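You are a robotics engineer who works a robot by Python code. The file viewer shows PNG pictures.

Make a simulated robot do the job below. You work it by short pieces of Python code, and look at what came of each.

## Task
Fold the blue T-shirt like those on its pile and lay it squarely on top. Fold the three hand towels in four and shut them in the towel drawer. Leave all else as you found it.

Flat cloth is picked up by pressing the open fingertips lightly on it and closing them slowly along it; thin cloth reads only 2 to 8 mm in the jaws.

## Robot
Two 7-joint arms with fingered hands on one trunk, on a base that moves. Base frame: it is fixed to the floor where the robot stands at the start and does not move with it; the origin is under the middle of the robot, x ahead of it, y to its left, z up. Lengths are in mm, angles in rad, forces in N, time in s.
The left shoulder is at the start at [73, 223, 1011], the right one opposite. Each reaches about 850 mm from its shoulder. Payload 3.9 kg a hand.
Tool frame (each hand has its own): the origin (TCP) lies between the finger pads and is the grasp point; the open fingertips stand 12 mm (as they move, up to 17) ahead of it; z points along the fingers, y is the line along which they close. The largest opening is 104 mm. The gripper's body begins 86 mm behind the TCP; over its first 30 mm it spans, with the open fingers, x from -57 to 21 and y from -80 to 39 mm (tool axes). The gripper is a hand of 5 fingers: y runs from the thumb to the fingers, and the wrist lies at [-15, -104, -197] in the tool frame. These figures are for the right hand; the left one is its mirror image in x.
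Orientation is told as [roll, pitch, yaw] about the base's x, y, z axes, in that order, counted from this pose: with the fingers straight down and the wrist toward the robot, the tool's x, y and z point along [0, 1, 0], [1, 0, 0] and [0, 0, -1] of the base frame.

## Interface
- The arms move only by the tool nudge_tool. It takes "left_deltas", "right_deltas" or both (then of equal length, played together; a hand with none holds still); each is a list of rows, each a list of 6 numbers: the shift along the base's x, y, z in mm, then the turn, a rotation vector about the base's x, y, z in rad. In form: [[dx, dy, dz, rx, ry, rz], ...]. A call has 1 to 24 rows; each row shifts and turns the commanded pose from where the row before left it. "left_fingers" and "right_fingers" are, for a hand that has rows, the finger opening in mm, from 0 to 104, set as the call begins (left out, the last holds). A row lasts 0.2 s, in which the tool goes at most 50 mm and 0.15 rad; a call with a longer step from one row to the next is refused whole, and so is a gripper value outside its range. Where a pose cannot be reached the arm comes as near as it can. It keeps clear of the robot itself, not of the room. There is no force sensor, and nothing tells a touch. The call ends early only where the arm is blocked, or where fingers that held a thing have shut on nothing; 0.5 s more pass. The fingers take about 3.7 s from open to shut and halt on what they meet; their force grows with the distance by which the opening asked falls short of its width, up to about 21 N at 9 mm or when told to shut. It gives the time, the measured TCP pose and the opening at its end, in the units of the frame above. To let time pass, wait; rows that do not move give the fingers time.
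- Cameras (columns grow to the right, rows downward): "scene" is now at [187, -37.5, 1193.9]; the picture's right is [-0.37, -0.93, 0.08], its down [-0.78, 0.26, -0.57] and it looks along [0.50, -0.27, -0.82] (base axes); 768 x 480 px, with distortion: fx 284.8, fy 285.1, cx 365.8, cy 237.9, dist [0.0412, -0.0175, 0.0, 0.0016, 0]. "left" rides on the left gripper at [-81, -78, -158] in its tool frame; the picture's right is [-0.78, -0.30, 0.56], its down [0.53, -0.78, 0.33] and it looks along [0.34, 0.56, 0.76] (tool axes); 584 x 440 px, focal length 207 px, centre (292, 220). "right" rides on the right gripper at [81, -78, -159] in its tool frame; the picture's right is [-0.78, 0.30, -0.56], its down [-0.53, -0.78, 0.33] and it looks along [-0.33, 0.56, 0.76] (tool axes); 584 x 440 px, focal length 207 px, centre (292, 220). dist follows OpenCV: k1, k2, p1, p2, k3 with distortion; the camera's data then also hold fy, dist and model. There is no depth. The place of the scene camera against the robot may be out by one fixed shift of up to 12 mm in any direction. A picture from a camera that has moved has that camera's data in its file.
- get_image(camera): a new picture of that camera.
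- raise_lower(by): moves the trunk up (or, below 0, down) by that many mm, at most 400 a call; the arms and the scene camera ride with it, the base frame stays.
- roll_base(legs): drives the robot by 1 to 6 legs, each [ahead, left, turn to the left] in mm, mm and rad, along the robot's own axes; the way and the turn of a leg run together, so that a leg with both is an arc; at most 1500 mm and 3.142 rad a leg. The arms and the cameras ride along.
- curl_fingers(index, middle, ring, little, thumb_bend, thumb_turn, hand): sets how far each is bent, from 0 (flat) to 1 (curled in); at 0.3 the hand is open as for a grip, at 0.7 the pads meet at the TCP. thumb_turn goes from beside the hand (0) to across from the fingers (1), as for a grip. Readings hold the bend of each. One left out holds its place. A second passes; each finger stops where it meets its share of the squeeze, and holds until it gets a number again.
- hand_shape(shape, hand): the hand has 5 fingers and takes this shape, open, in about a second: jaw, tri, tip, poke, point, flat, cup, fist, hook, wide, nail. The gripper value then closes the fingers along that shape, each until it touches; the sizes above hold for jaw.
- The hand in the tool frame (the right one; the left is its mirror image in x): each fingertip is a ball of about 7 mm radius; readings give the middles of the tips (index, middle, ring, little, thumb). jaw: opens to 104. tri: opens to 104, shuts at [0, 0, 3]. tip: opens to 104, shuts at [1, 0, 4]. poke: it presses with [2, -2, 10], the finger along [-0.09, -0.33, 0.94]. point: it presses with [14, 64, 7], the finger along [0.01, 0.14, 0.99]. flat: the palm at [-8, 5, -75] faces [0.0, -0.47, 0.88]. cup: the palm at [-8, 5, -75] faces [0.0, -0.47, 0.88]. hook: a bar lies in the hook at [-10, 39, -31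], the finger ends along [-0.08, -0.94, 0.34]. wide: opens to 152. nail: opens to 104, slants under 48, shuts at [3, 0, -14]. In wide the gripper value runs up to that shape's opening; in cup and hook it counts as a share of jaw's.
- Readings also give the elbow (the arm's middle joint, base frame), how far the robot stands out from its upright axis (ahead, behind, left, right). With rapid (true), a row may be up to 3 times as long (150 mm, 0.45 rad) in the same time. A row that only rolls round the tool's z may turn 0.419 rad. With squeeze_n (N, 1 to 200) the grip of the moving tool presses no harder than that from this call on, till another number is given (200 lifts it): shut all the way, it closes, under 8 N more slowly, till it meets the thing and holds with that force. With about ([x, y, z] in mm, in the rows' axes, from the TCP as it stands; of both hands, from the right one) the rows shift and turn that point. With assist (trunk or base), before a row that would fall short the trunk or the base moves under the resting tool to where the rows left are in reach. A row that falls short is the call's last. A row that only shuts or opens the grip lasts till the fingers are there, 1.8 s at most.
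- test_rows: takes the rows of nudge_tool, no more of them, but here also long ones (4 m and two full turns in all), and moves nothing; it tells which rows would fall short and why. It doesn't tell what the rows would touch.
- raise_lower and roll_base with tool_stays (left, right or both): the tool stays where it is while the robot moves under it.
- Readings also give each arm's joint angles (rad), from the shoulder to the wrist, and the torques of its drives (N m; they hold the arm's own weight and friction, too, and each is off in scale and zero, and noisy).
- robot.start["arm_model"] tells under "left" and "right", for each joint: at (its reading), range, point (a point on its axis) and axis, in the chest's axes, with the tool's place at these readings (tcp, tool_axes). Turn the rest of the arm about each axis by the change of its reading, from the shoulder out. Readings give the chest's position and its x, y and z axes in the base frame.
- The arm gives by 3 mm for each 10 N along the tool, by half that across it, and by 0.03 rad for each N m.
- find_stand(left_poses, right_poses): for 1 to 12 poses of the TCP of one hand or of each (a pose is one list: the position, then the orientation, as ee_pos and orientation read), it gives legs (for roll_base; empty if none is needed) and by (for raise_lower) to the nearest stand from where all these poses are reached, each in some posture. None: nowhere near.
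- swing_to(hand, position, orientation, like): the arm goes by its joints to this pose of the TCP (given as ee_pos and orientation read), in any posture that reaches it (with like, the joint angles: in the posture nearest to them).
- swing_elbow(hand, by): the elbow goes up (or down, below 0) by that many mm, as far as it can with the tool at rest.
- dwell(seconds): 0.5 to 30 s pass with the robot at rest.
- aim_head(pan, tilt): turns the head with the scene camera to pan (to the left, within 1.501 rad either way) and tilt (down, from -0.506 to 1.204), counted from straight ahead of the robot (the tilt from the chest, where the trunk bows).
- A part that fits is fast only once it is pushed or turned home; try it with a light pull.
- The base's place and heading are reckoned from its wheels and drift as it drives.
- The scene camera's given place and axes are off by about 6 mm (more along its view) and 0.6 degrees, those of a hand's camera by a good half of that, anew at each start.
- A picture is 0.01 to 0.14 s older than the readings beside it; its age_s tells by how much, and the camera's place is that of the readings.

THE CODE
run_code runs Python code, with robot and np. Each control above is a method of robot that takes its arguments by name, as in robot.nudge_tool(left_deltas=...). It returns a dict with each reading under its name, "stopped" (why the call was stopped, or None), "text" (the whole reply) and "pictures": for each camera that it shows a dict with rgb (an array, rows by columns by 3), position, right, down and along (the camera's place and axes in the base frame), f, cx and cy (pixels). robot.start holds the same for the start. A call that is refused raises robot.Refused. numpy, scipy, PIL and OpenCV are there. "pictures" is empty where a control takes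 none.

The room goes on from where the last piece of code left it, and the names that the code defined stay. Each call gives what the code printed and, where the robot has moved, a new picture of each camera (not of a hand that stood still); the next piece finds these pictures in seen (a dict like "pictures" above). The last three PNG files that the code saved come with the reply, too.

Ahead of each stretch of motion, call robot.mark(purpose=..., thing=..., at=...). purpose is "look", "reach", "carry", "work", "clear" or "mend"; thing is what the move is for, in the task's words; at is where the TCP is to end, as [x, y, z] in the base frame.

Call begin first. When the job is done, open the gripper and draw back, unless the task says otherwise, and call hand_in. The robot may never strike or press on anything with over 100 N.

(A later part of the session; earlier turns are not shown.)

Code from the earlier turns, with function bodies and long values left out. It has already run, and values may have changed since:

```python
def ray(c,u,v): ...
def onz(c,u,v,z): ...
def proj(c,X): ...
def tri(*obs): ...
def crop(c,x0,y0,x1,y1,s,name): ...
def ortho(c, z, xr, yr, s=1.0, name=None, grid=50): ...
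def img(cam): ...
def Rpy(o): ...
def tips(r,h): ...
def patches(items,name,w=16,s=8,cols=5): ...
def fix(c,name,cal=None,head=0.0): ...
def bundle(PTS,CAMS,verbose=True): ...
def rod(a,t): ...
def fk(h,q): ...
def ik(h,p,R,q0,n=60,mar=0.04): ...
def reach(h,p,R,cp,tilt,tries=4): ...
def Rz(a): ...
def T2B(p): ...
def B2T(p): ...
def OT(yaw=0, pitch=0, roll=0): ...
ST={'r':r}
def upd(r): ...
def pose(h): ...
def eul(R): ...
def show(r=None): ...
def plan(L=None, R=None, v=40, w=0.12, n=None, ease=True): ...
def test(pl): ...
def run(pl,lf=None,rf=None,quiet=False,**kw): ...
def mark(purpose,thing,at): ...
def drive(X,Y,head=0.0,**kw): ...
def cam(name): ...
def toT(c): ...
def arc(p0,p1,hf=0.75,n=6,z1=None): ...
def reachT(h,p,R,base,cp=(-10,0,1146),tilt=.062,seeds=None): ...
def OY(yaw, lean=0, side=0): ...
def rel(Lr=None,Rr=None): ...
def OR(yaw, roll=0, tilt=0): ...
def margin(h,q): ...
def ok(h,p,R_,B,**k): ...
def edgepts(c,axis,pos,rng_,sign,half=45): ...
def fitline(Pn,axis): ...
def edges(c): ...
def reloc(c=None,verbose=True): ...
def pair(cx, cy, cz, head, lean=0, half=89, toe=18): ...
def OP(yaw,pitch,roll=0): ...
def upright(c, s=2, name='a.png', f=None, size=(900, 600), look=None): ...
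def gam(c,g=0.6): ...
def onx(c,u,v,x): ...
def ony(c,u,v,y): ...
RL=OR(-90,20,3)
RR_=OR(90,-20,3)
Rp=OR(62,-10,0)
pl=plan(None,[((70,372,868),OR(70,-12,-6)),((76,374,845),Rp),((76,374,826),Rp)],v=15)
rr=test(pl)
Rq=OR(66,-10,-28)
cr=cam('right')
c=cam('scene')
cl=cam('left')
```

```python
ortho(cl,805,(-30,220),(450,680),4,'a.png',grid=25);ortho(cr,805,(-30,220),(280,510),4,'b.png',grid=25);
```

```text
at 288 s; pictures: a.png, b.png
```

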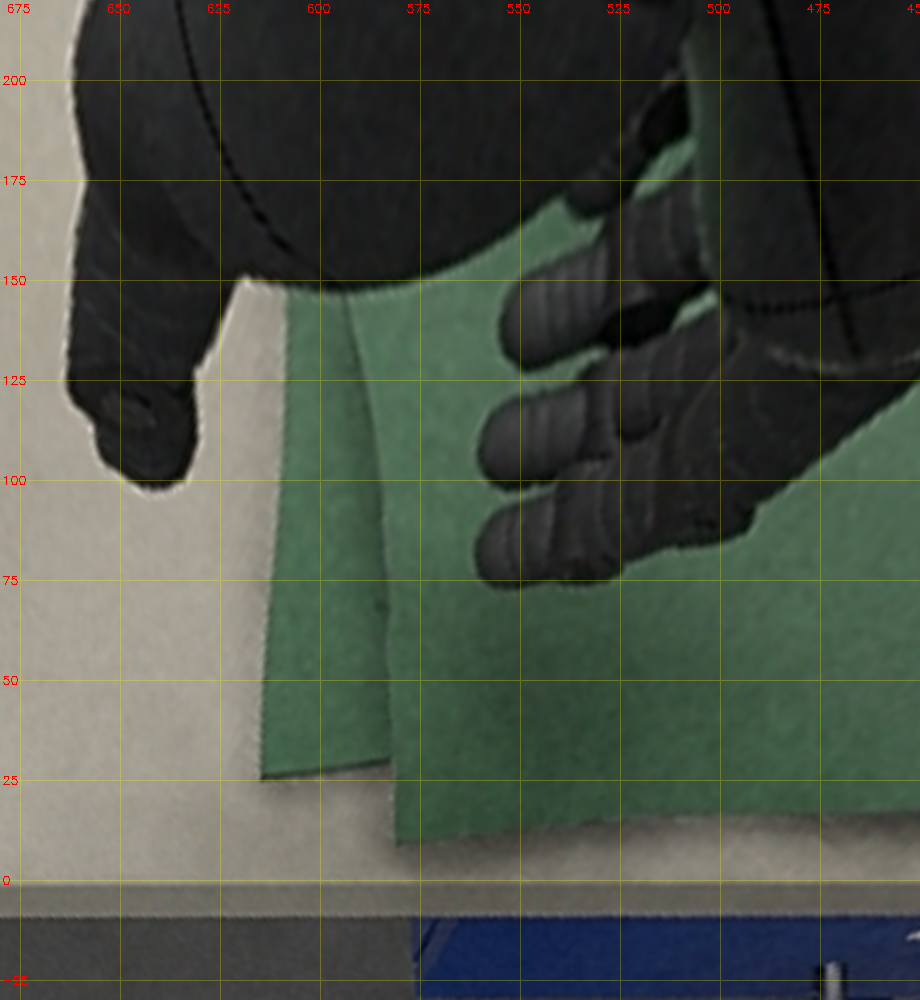

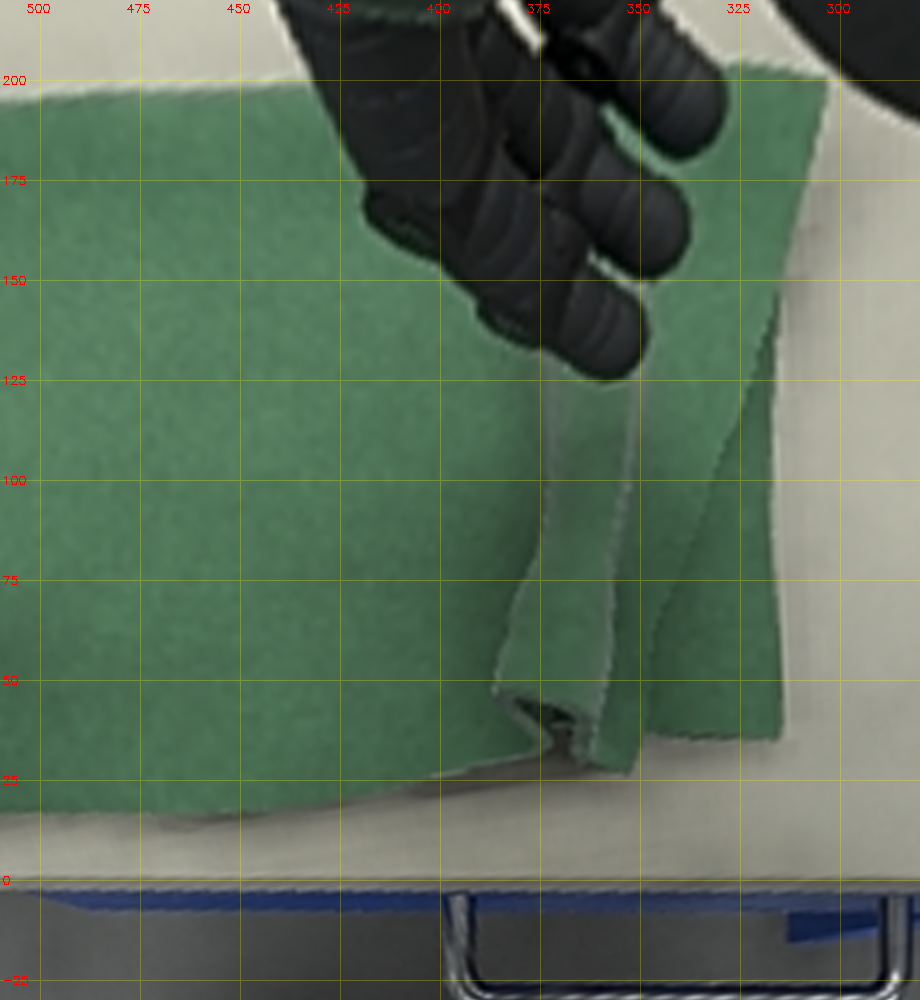

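```python
mark('mend','green hand towel',(23,572,813))
pl=plan([((30,545,845),OR(-90,20,-4)),((23,540,828),RL),((23,540,813),RL)],[((52,322,868),OR(80,-18,-8)),((48,324,835),RR_),((48,324,812),RR_)],v=12,w=0.08)
rr=test(pl); assert 'every row' in rr['text']
run(pl,rf=0,quiet=True)
run(plan([((21,574,813),RL)],None,v=7))
cr=cam('right');c=cam('scene');cl=cam('left')
upright(cr,look=(80,400,810),f=700,name='a.png',size=(1100,600))
upright(cl,look=(60,540,810),f=700,name='b.png',size=(1100,600))
ortho(c,808,(-30,260),(280,680),2.5,'c.png');
```

```text
N 14 every row is in reach
left fingertips at the last pose, as now bent (base frame): [[570.0, 6.0, 809.0], [586.0, 8.0, 815.0], [600.0, 11.0, 824.0], [610.0, 11.0, 840.0], [567.0, 77.0, 809.0]]
right fingertips at the last pose, as now bent (base frame): [[615.0, -136.0, 808.0], [630.0, -133.0, 814.0], [645.0, -131.0, 823.0], [655.0, -128.0, 840.0], [631.0, -203.0, 807.0]]
t 293.0 stopped None
left [ 21.1 572.6 815.3] [ 0.35 -0.05 -1.59] w 56.1 q [0.991, 0.904, -1.29, 2.042, 1.218, -0.773, -0.654] el [-188.  946. 1021.] tq [5.17, 6.15, 3.77, 1.15, 0.07, -0.62, -0.05]
right [ 47.7 324.4 814.8] [-0.35 -0.06  1.59] w 0.0 q [0.874, 0.988, -1.103, 1.941, 1.442, -0.812, -0.955] el [-213.  -10. 1018.] tq [9.19, 5.1, 4.5, 1.84, 0.15, -0.18, 0.03]
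base [-392.  475.    0.] 0.002 chest [-403.  475. 1148.] tilt 0.061 [-262.0, 129.0]
at 295 s; pictures: scene, right, left, a.png, b.png, c.png
```

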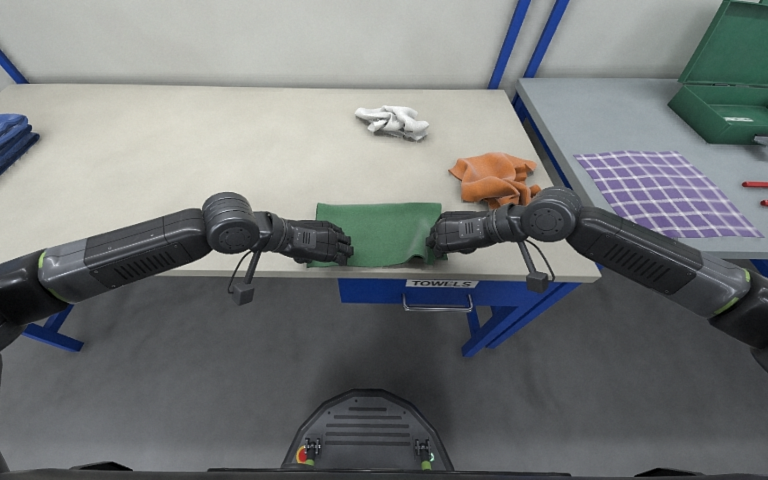

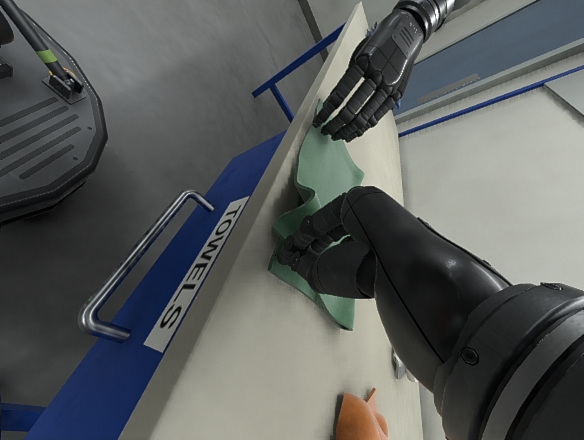

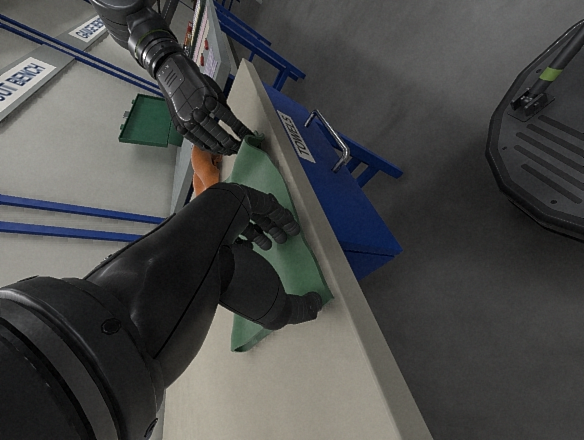

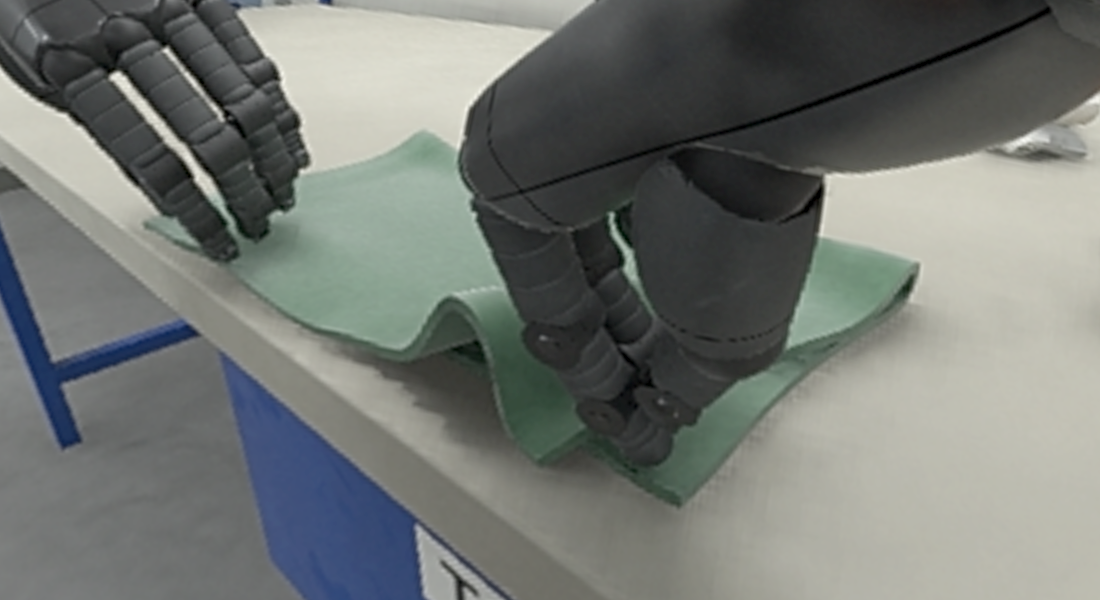

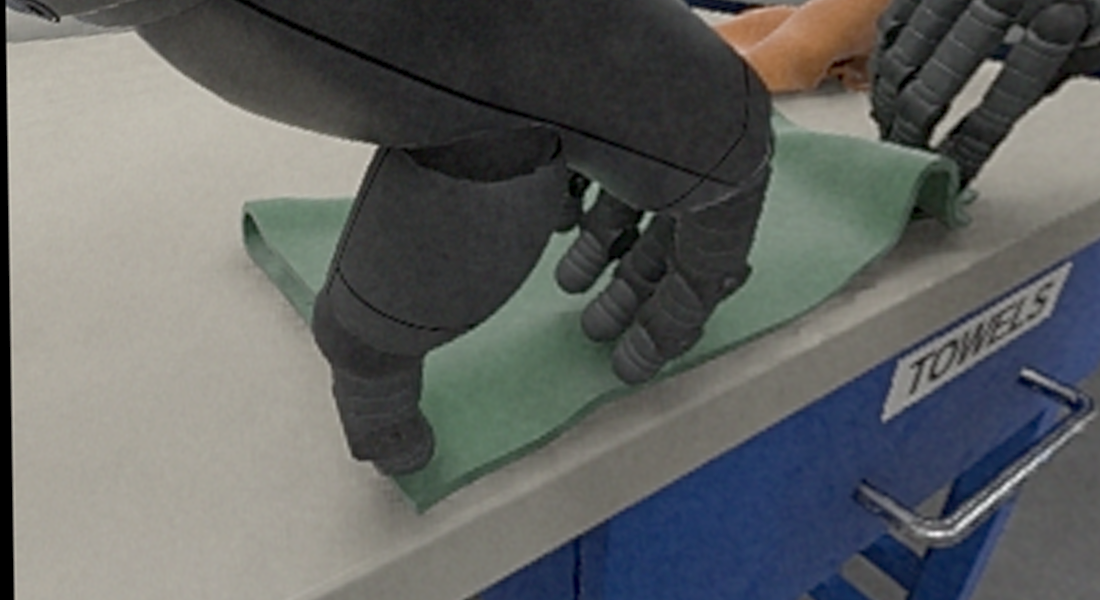

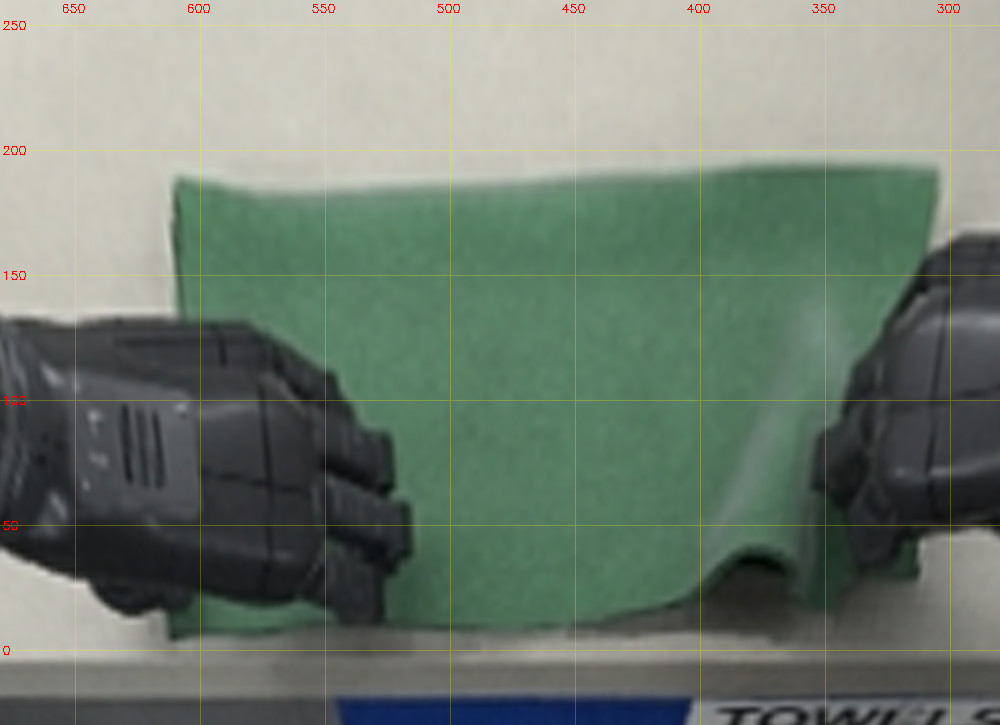

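```python
mark('reach','green hand towel',(112,349,816))
Rg=OR(90,-3,3)
pl=plan([((21,576,840),RL),((5,690,885),OR(-80,20,0)),((-10,790,900),OR(-70,20,0))],[((50,322,845),RR_),((95,338,858),OR(90,-10,3)),((112,348,836),Rg)],v=30)
rr=test(pl); assert 'every row' in rr['text']
run(pl,rf=48)
cr=cam('right');c=cam('scene')
print([B2T(t).round() for t in tips(ST['r'],'right')])
ortho(cr,806,(-30,220),(280,510),4,'b.png',grid=25)
ortho(c,808,(-30,260),(280,680),2.5,'c.png');
```

```text
N 10 every row is in reach
left fingertips at the last pose, as now bent (base frame): [[516.0, 254.0, 890.0], [530.0, 261.0, 895.0], [543.0, 268.0, 905.0], [552.0, 271.0, 921.0], [487.0, 319.0, 892.0]]
right fingertips at the last pose, as now bent (base frame): [[676.0, -136.0, 830.0], [695.0, -131.0, 830.0], [712.0, -133.0, 834.0], [727.0, -129.0, 847.0], [685.0, -132.0, 833.0]]
t 298.4 stopped None
left [ -9.9 792.2 895.3] [ 0.35 -0.01 -1.23] w 55.4 q [0.972, 1.587, -1.133, 2.189, 1.658, -0.679, -0.848] el [-350. 1027. 1145.] tq [5.06, 7.97, 6.87, 1.25, 0.21, 0.62, -0.1]
right [111.9 348.1 833.4] [-0.05 -0.05  1.58] w 47.2 q [1.096, 0.696, -1.112, 1.473, 1.703, -1.168, -1.016] el [-131.   58. 1019.] tq [15.41, 2.27, 6.81, 3.07, 0.62, 0.54, 0.07]
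base [-392.  475.    0.] 0.002 chest [-402.  477. 1148.] tilt 0.062 [-262.0, 129.0]
[array([106., 378., 830.]), array([123., 380., 831.]), array([139., 380., 836.]), array([154., 381., 849.]), array([112., 316., 828.])]
at 298 s; pictures: scene, right, left, b.png, c.png
```

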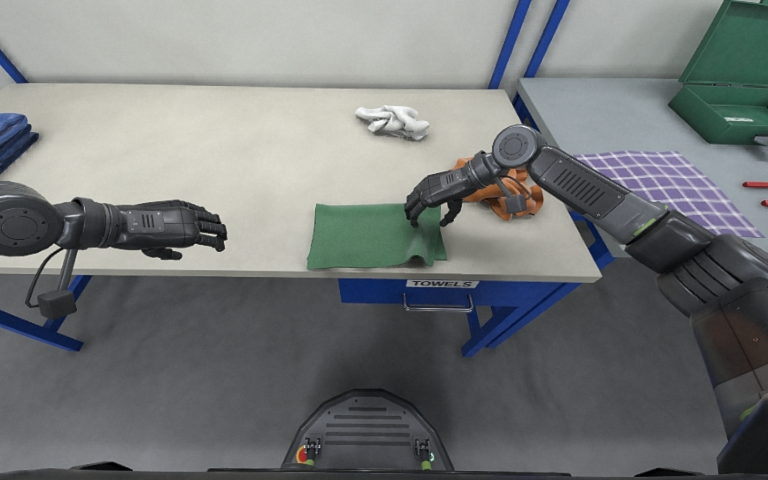

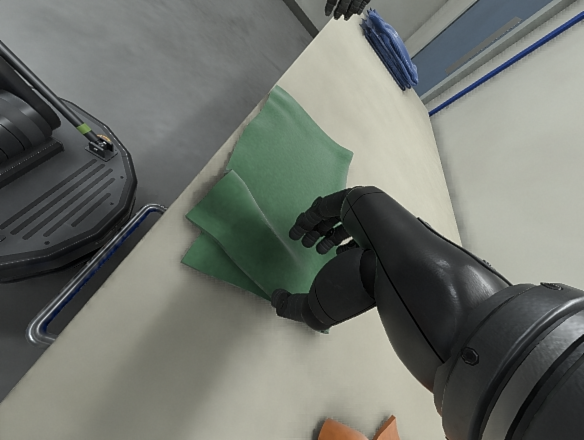

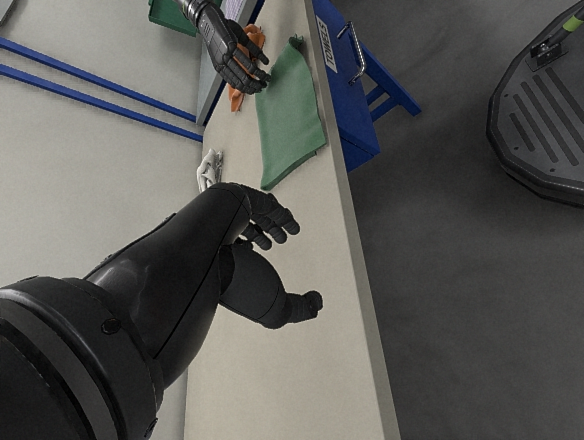

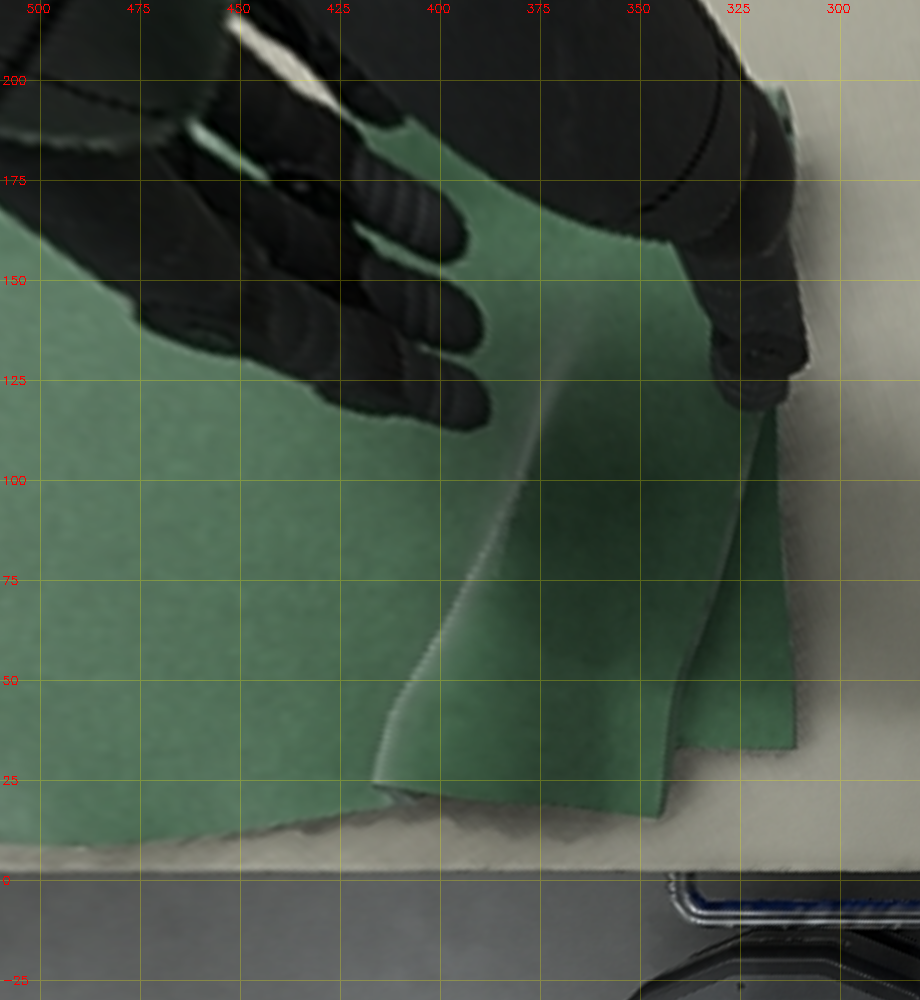

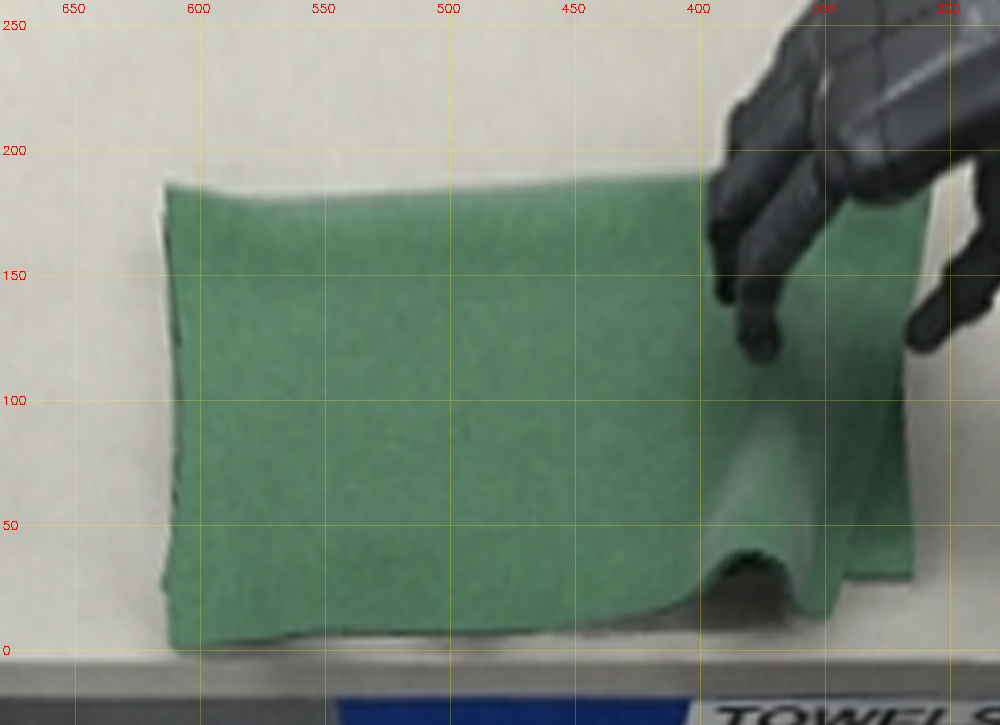

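```python
mark('work','green hand towel',(112,455,905))
run(plan(None,[((112,353,822),Rg),((112,353,815),Rg)],v=8),quiet=True)
run(rel(None,[[0,2.2,0]]*10),rf=0,quiet=True)
pl=plan(None,[((112,385,850),OR(90,-3,-3)),((112,415,890),OR(90,-3,-14)),((112,455,908),OR(90,-3,-26))],v=18)
rr=test(pl); assert 'every row' in rr['text']
run(pl)
cr=cam('right');c=cam('scene');cl=cam('left')
upright(cr,look=(100,460,840),f=600,name='a.png',size=(1000,700))
upright(cl,look=(100,480,840),f=900,name='b.png',size=(1000,600))
crop(c,280,150,470,290,6,'c.png')
```

```text
N 9 every row is in reach
right fingertips at the last pose, as now bent (base frame): [[664.0, -30.0, 899.0], [681.0, -28.0, 898.0], [698.0, -28.0, 906.0], [711.0, -19.0, 916.0], [672.0, -46.0, 907.0]]
t 305.2 stopped None
left [ -9.7 792.2 895.2] [ 0.35 -0.01 -1.23] w 55.4 q [0.974, 1.585, -1.131, 2.19, 1.653, -0.682, -0.841] el [-350. 1027. 1144.] tq [4.71, 8.14, 7.02, 1.07, 0.37, 0.83, -0.2]
right [112.1 454.2 904.5] [-0.05  0.45  1.54] w 0.0 q [1.454, 0.258, -1.347, 1.363, 1.412, -1.511, -0.492] el [ -44.  190. 1093.] tq [17.94, -0.92, 7.08, 2.0, 0.19, 0.32, 0.01]
base [-392.  475.    0.] 0.002 chest [-402.  478. 1147.] tilt 0.062 [-262.0, 129.0]
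at 307 s; pictures: scene, right, a.png, b.png, c.png
```

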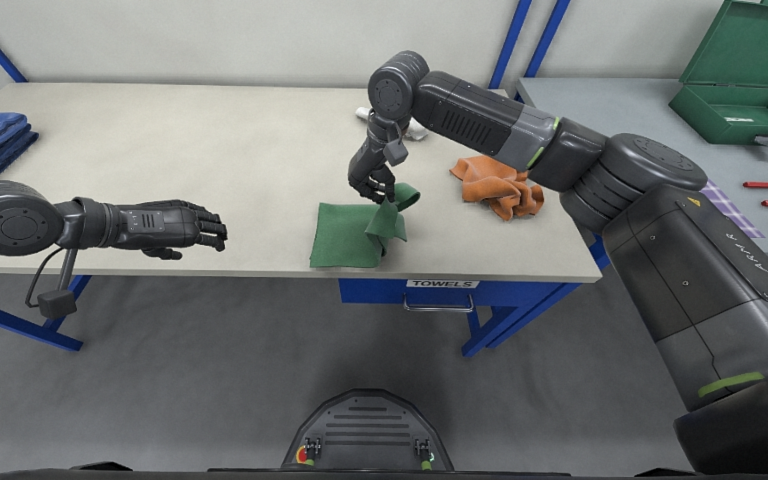

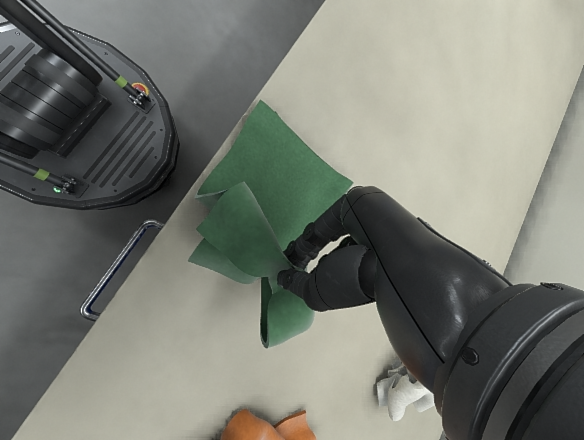

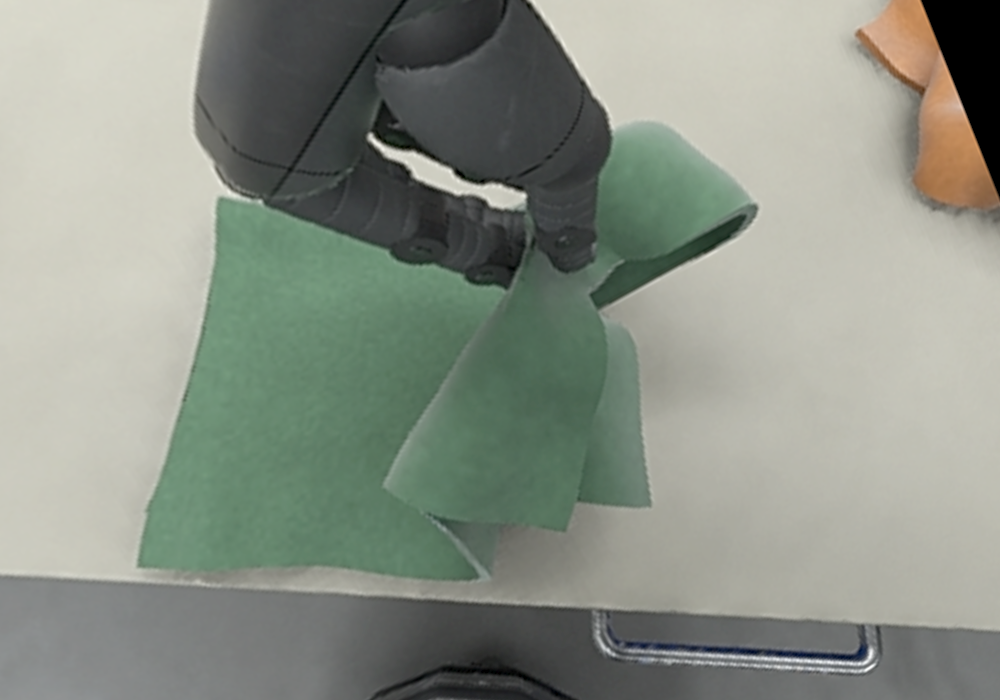

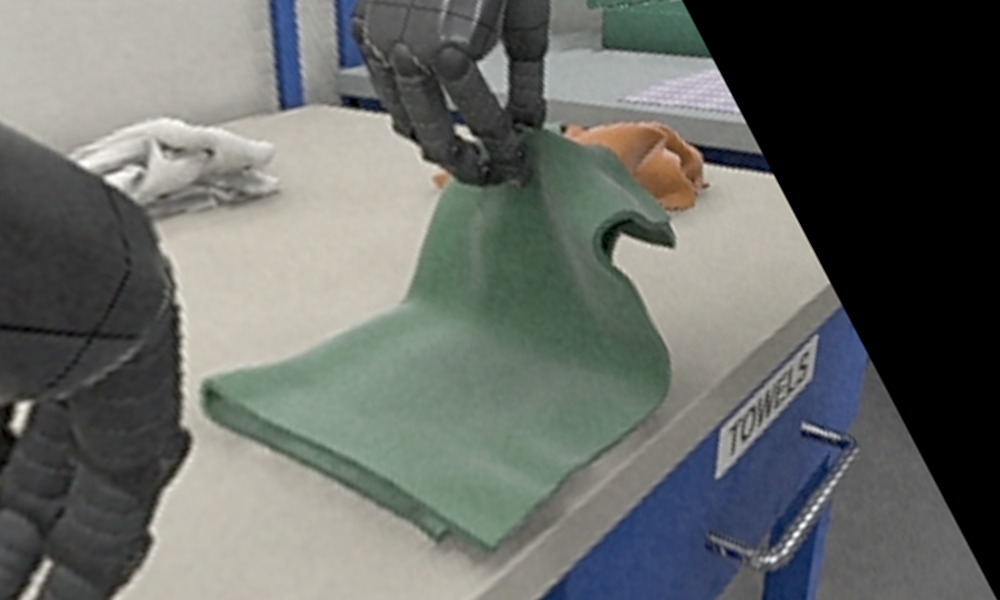

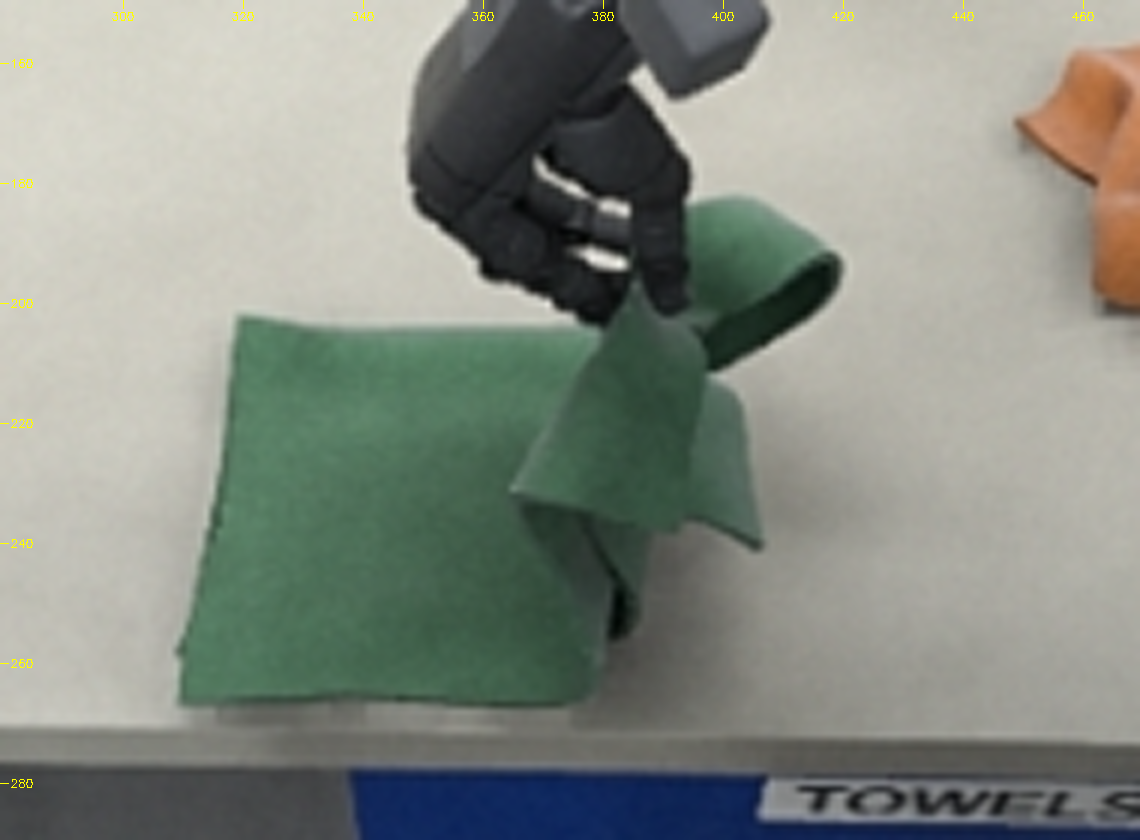

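```python
for yaw in (90,75):
  for rl in (-3,-20):
    for tl in (-50,-60,-70,-80):
        pl=plan(None,[((112,500,892),OR(yaw,rl,(tl-26)/2)),((112,545,860),OR(yaw,rl,tl))],v=18)
        rr=robot.test_rows(right_deltas=pl['right'].tolist())
        print(yaw,rl,tl,rr['text'].split('\n')[0][:260])
print(tri((cr,189,262),(c,406.5,240.5)),tri((cr,197,229),(c,393,238)),tri((cr,245,181),(c,365,231)),tri((cr,265,347),(c,419.5,193)))
print(onz(c,309.5,267,806),onz(c,319,202.5,820),onz(c,377,267,808))
```

```text
90 -3 -50 every row is in reach
90 -3 -60 right hand would fall short: row 6, 7 (row 6: joint 2 at its end (1 is at the shoulder); short by 5.0 mm and 0.035 rad; the last pose is in reach with the trunk moved by -100.0 mm; with assist the robot looks for a place from which the rows are in reach)
90 -3 -70 right hand would fall short: row 6, 7, 8 (row 6: joint 2 at its end (1 is at the shoulder); short by 4.0 mm and 0.035 rad; no clear posture reaches the last pose from here; it does with the base 71.0 mm ahead and 71.0 to the left; it does with the tool turned 
90 -3 -80 right hand would fall short: row 7, 8, 9, 10 (row 7: joint 2 at its end (1 is at the shoulder); short by 8.0 mm and 0.052 rad; no clear posture reaches the last pose from here; it does with the base 71.0 mm ahead and 71.0 to the left and the trunk moved by -15
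90 -20 -50 every row is in reach
90 -20 -60 every row is in reach
90 -20 -70 right hand would fall short: row 8, 9 (row 8: joint 2 at its end (1 is at the shoulder); short by 5.0 mm and 0.035 rad; no clear posture reaches the last pose from here; it does with the base 100.0 mm ahead and 0.0 to the left; it does with the tool turned by 
90 -20 -80 right hand would fall short: row 8, 9, 10 (row 8: joint 2 at its end (1 is at the shoulder); short by 6.0 mm and 0.052 rad; no clear posture reaches the last pose from here; it does with the base 71.0 mm ahead and 71.0 to the left; it does with the tool turned
75 -3 -50 every row is in reach
75 -3 -60 right hand would fall short: row 7, 8 (row 7: joint 2 at its end (1 is at the shoulder); short by 14.0 mm and 0.07 rad; no clear posture reaches the last pose from here; it does with the base 100.0 mm ahead and 0.0 to the left; it does with the tool turned by 
75 -3 -70 right hand would fall short: row 7, 8, 9 (row 7: joint 2 at its end (1 is at the shoulder); short by 13.0 mm and 0.087 rad; no clear posture reaches the last pose from here; it does with the base 71.0 mm ahead and 71.0 to the left and the trunk moved by -150.0
75 -3 -80 right hand would fall short: row 7, 8, 9, 10 (row 7: joint 2 at its end (1 is at the shoulder); short by 12.0 mm and 0.105 rad; no clear posture reaches the last pose from here; it does with the base 71.0 mm ahead and 71.0 to the left and the trunk moved by -1
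75 -20 -50 every row is in reach
75 -20 -60 right hand would fall short: row 9 (row 9: joint 2 at its end (1 is at the shoulder); short by 10.0 mm and 0.052 rad; the last pose is in reach with the trunk moved by -150.0 mm; with assist the robot looks for a place from which the rows are in reach)
75 -20 -70 right hand would fall short: row 9, 10 (row 9: joint 2 at its end (1 is at the shoulder); short by 16.0 mm and 0.105 rad; no clear posture reaches the last pose from here; it does with the base 71.0 mm ahead and 71.0 to the left; it does with the tool turned b
75 -20 -80 right hand would fall short: row 9, 10, 11 (row 9: joint 2 at its end (1 is at the shoulder); short by 14.0 mm and 0.122 rad; no clear posture reaches the last pose from here; it does with the base 71.0 mm ahead and 71.0 to the left and the trunk moved by -150
(array([ 40.5, 405.8, 859.6]), [1.2, 1.2]) (array([ 28.8, 436.9, 883.2]), [0.2, 0.2]) (array([ 38.5, 491.9, 892.1]), [1.0, 1.0]) (array([129.7, 378.9, 905. ]), [0.9, 0.9])
[  5.971 607.135 806.   ] [176.648 604.086 820.   ] [  7.27  464.936 808.   ]
at 307 s; pictures: scene
```

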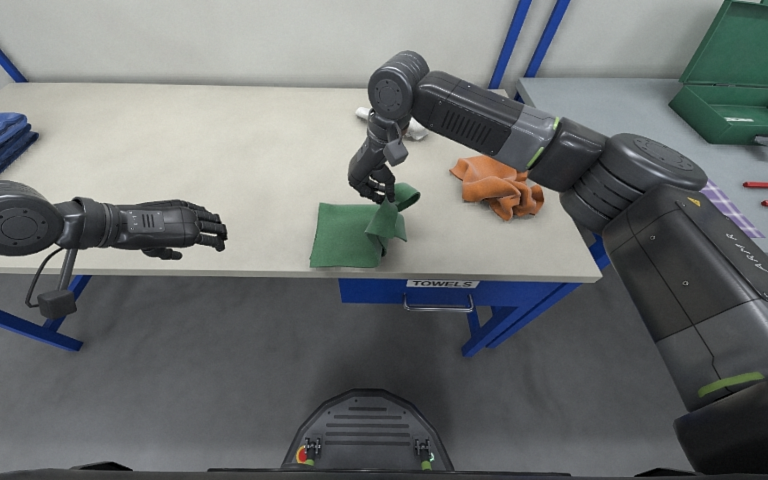

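```python
for b in ((-392,475,0),(-320,550,0),(-300,600,0),(-300,700,0),(-392,650,0),(-250,600,0),(-250,750,0)):
    print(b,[(tl,ok('right',(112,535,870),OR(90,-10,tl),b)) for tl in (-60,-70,-80,-90,-100)])
```

```text
(-392, 475, 0) [(-60, '  -  '), (-70, '  -  '), (-80, '  -  '), (-90, '  -  '), (-100, '  -  ')]
(-320, 550, 0) [(-60, '0.18 '), (-70, '0.09 '), (-80, '0.04 '), (-90, '  -  '), (-100, '  -  ')]
(-300, 600, 0) [(-60, '0.15 '), (-70, '0.06 '), (-80, '0.04 '), (-90, '0.04 '), (-100, '  -  ')]
(-300, 700, 0) [(-60, '0.17 '), (-70, '0.07 '), (-80, '0.04 '), (-90, '0.05 '), (-100, '0.04 ')]
(-392, 650, 0) [(-60, '0.27 '), (-70, '0.18 '), (-80, '0.10 '), (-90, '0.05 '), (-100, '0.05 ')]
(-250, 600, 0) [(-60, '0.10 '), (-70, '0.04 '), (-80, '0.05 '), (-90, '0.04 '), (-100, '  -  ')]
(-250, 750, 0) [(-60, '0.15 '), (-70, '0.04 '), (-80, '0.05 '), (-90, '0.04 '), (-100, '0.05 ')]
at 307 s; pictures: none, as the robot has not moved
```

```python
mark('work','green hand towel',(110,535,872))
pl=plan(None,[((111,498,898),OR(90,-7,-42)),((110,535,872),OR(90,-12,-56))],v=16)
rr=test(pl); assert 'every row' in rr['text']
run(pl)
cr=cam('right');c=cam('scene');cl=cam('left')
upright(cr,look=(100,500,840),f=600,name='a.png',size=(1000,700))
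upright(cl,look=(100,520,840),f=900,name='b.png',size=(1000,600))
crop(c,280,150,470,290,6,'c.png')
```

```text
N 7 every row is in reach
right fingertips at the last pose, as now bent (base frame): [[652.0, 45.0, 867.0], [667.0, 48.0, 868.0], [684.0, 52.0, 878.0], [696.0, 65.0, 886.0], [656.0, 37.0, 881.0]]
t 308.7 stopped None
left [ -9.7 792.4 895.3] [ 0.35 -0.01 -1.23] w 55.4 q [0.976, 1.583, -1.129, 2.192, 1.648, -0.684, -0.834] el [-350. 1027. 1144.] tq [4.84, 7.75, 7.35, 1.22, 0.38, 0.77, -0.18]
right [109.7 534.8 871.3] [-0.37  0.95  1.27] w 0.0 q [1.496, -0.302, -1.637, 0.836, 1.168, -1.686, -0.384] el [ -59.  371. 1102.] tq [17.45, -1.56, 4.31, 0.66, -0.3, -0.15, -0.03]
base [-392.  475.    0.] 0.002 chest [-402.  479. 1147.] tilt 0.062 [-262.0, 129.0]
at 309 s; pictures: scene, right, a.png, b.png, c.png
```

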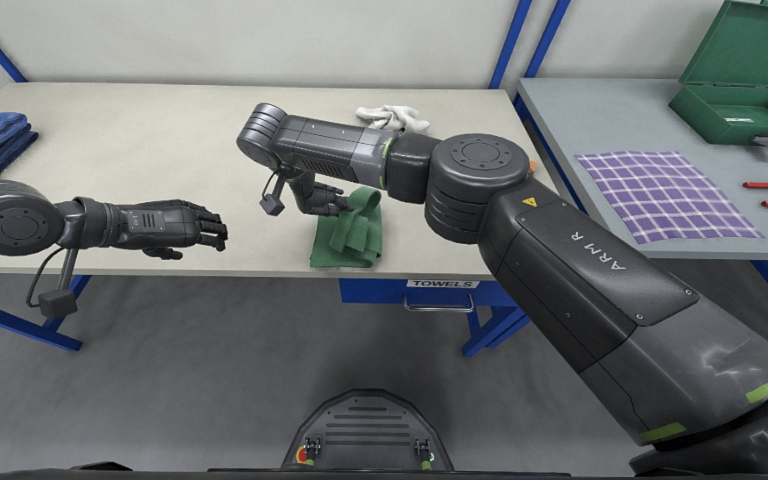

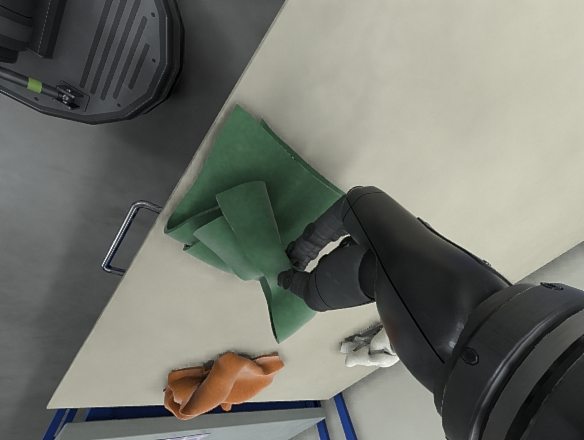

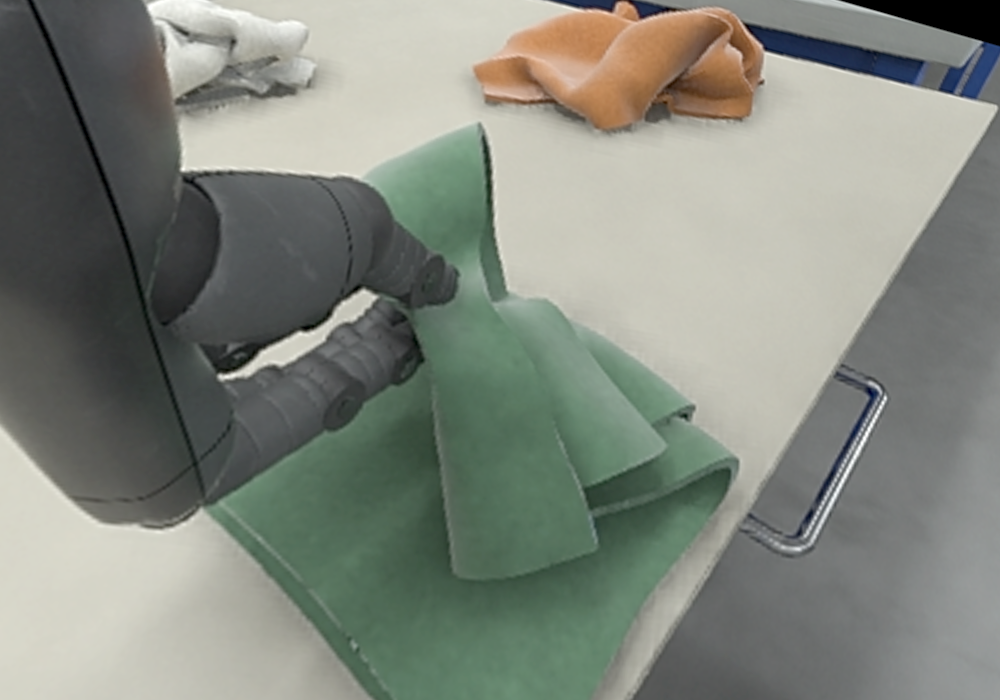

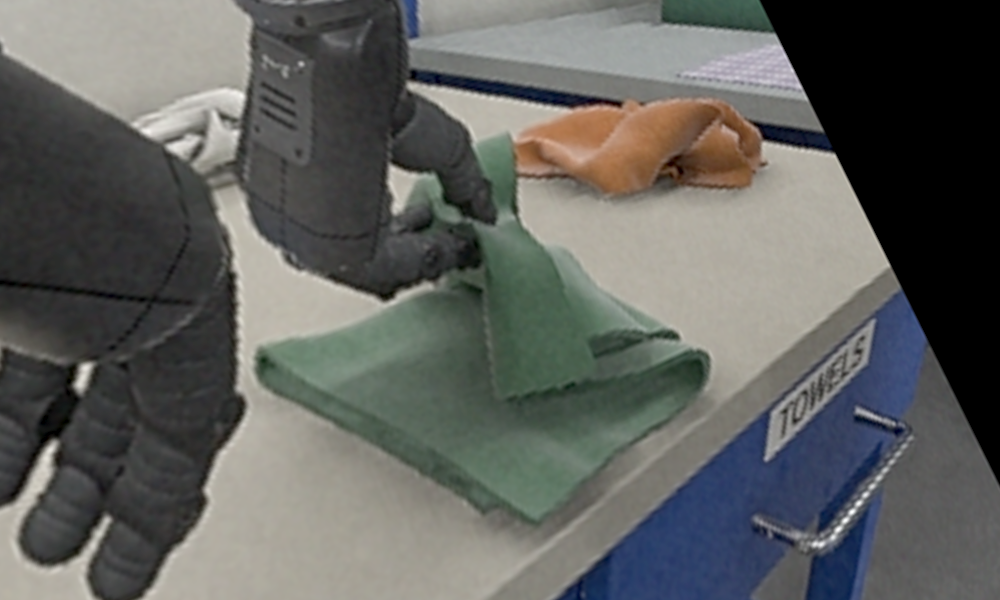

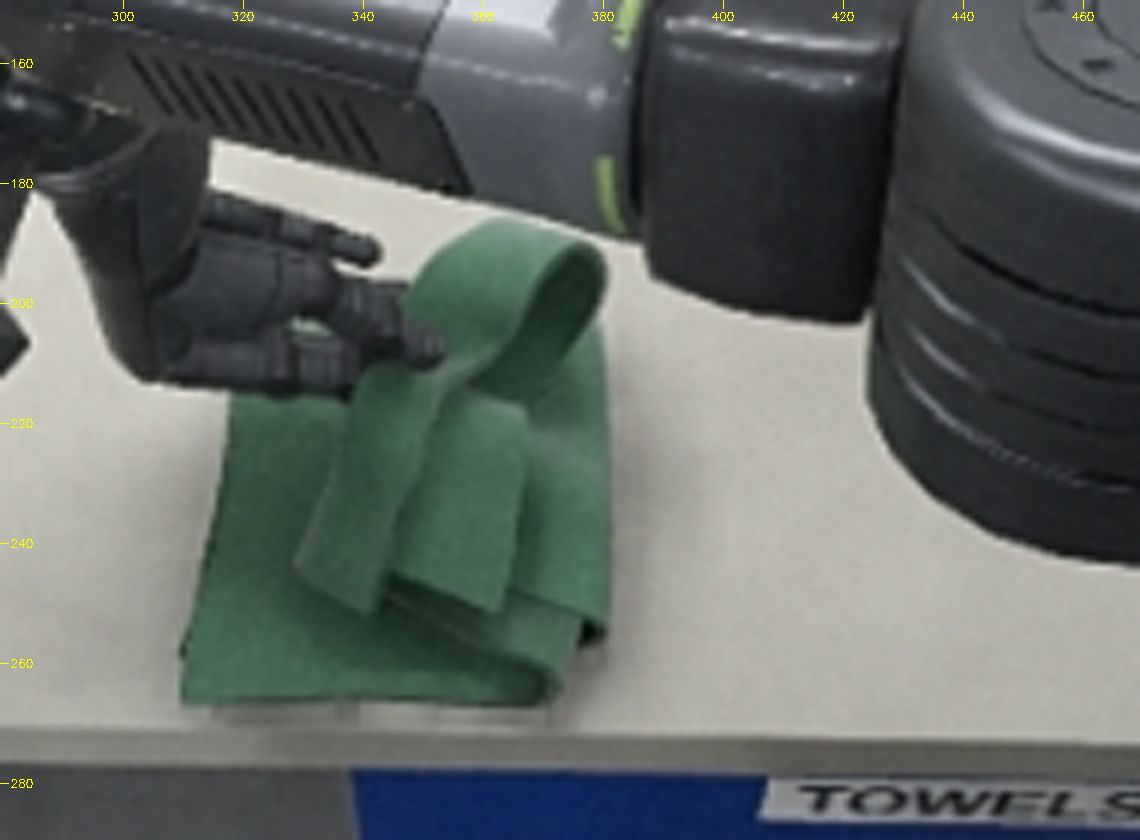

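```python
mark('work','green hand towel',(108,540,878))
drive(-385,660,0,tool_stays='right')
c=reloc()
pl=plan(None,[((108,540,878),OR(90,-6,-92))],v=16,w=0.1)
rr=test(pl)
if 'every row' in rr['text']:
    run(pl)
cr=cam('right');c=cam('scene');cl=cam('left')
upright(cr,look=(100,500,840),f=600,name='a.png',size=(1000,700))
upright(cl,look=(100,520,840),f=1200,name='b.png',size=(1000,600))
crop(c,350,150,540,290,6,'c.png')
```

```text
t 313.1 stopped None
left [ -6.9 979.8 895.3] [ 0.35 -0.   -1.22] w 55.4 q [0.976, 1.587, -1.129, 2.192, 1.655, -0.682, -0.841] el [-349. 1212. 1144.] tq [4.13, 8.38, 6.64, 0.58, 0.42, 0.72, -0.27]
right [109.5 538.2 871.6] [-0.37  0.94  1.27] w 0.0 q [1.531, 0.295, -1.669, 1.504, 1.175, -1.682, -0.305] el [ -38.  366. 1110.] tq [17.46, -1.2, 6.58, 0.68, -0.27, -0.28, 0.0]
base [-389.  660.    0.] 0.011 chest [-397.  663. 1147.] tilt 0.063 [-262.0, 130.0]
edges (array([-0.001,  0.285]), 114, (np.float64(120.0), np.float64(1400.0))) (array([   0.014, 1790.754]), 17, (np.float64(592.0), np.float64(694.0))) (array([0.   , 7.783]), 31, (np.float64(550.0), np.float64(736.0)))
shift [0.3 4.8 0. ] 0.0009
N 8 every row is in reach
right fingertips at the last pose, as now bent (base frame): [[648.0, 53.0, 876.0], [663.0, 54.0, 877.0], [681.0, 62.0, 881.0], [694.0, 76.0, 881.0], [652.0, 55.0, 893.0]]
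t 315.1 stopped None
left [ -6.3 975.7 895.2] [ 0.35 -0.   -1.22] w 55.4 q [0.976, 1.587, -1.129, 2.192, 1.651, -0.686, -0.838] el [-348. 1208. 1143.] tq [4.55, 7.21, 7.03, 0.99, 0.3, 0.7, -0.2]
right [107.6 540.2 878.5] [-1.87  1.46 -0.3 ] w 0.0 q [1.48, -0.133, -1.948, 0.927, 1.154, -2.019, -0.454] el [ -38.  499. 1088.] tq [17.78, -1.32, 4.01, -0.61, -0.38, -0.9, -0.06]
base [-389.  656.    0.] 0.01 chest [-397.  660. 1146.] tilt 0.063 [-262.0, 130.0]
at 315 s; pictures: scene, right, left, a.png, b.png, c.png
```

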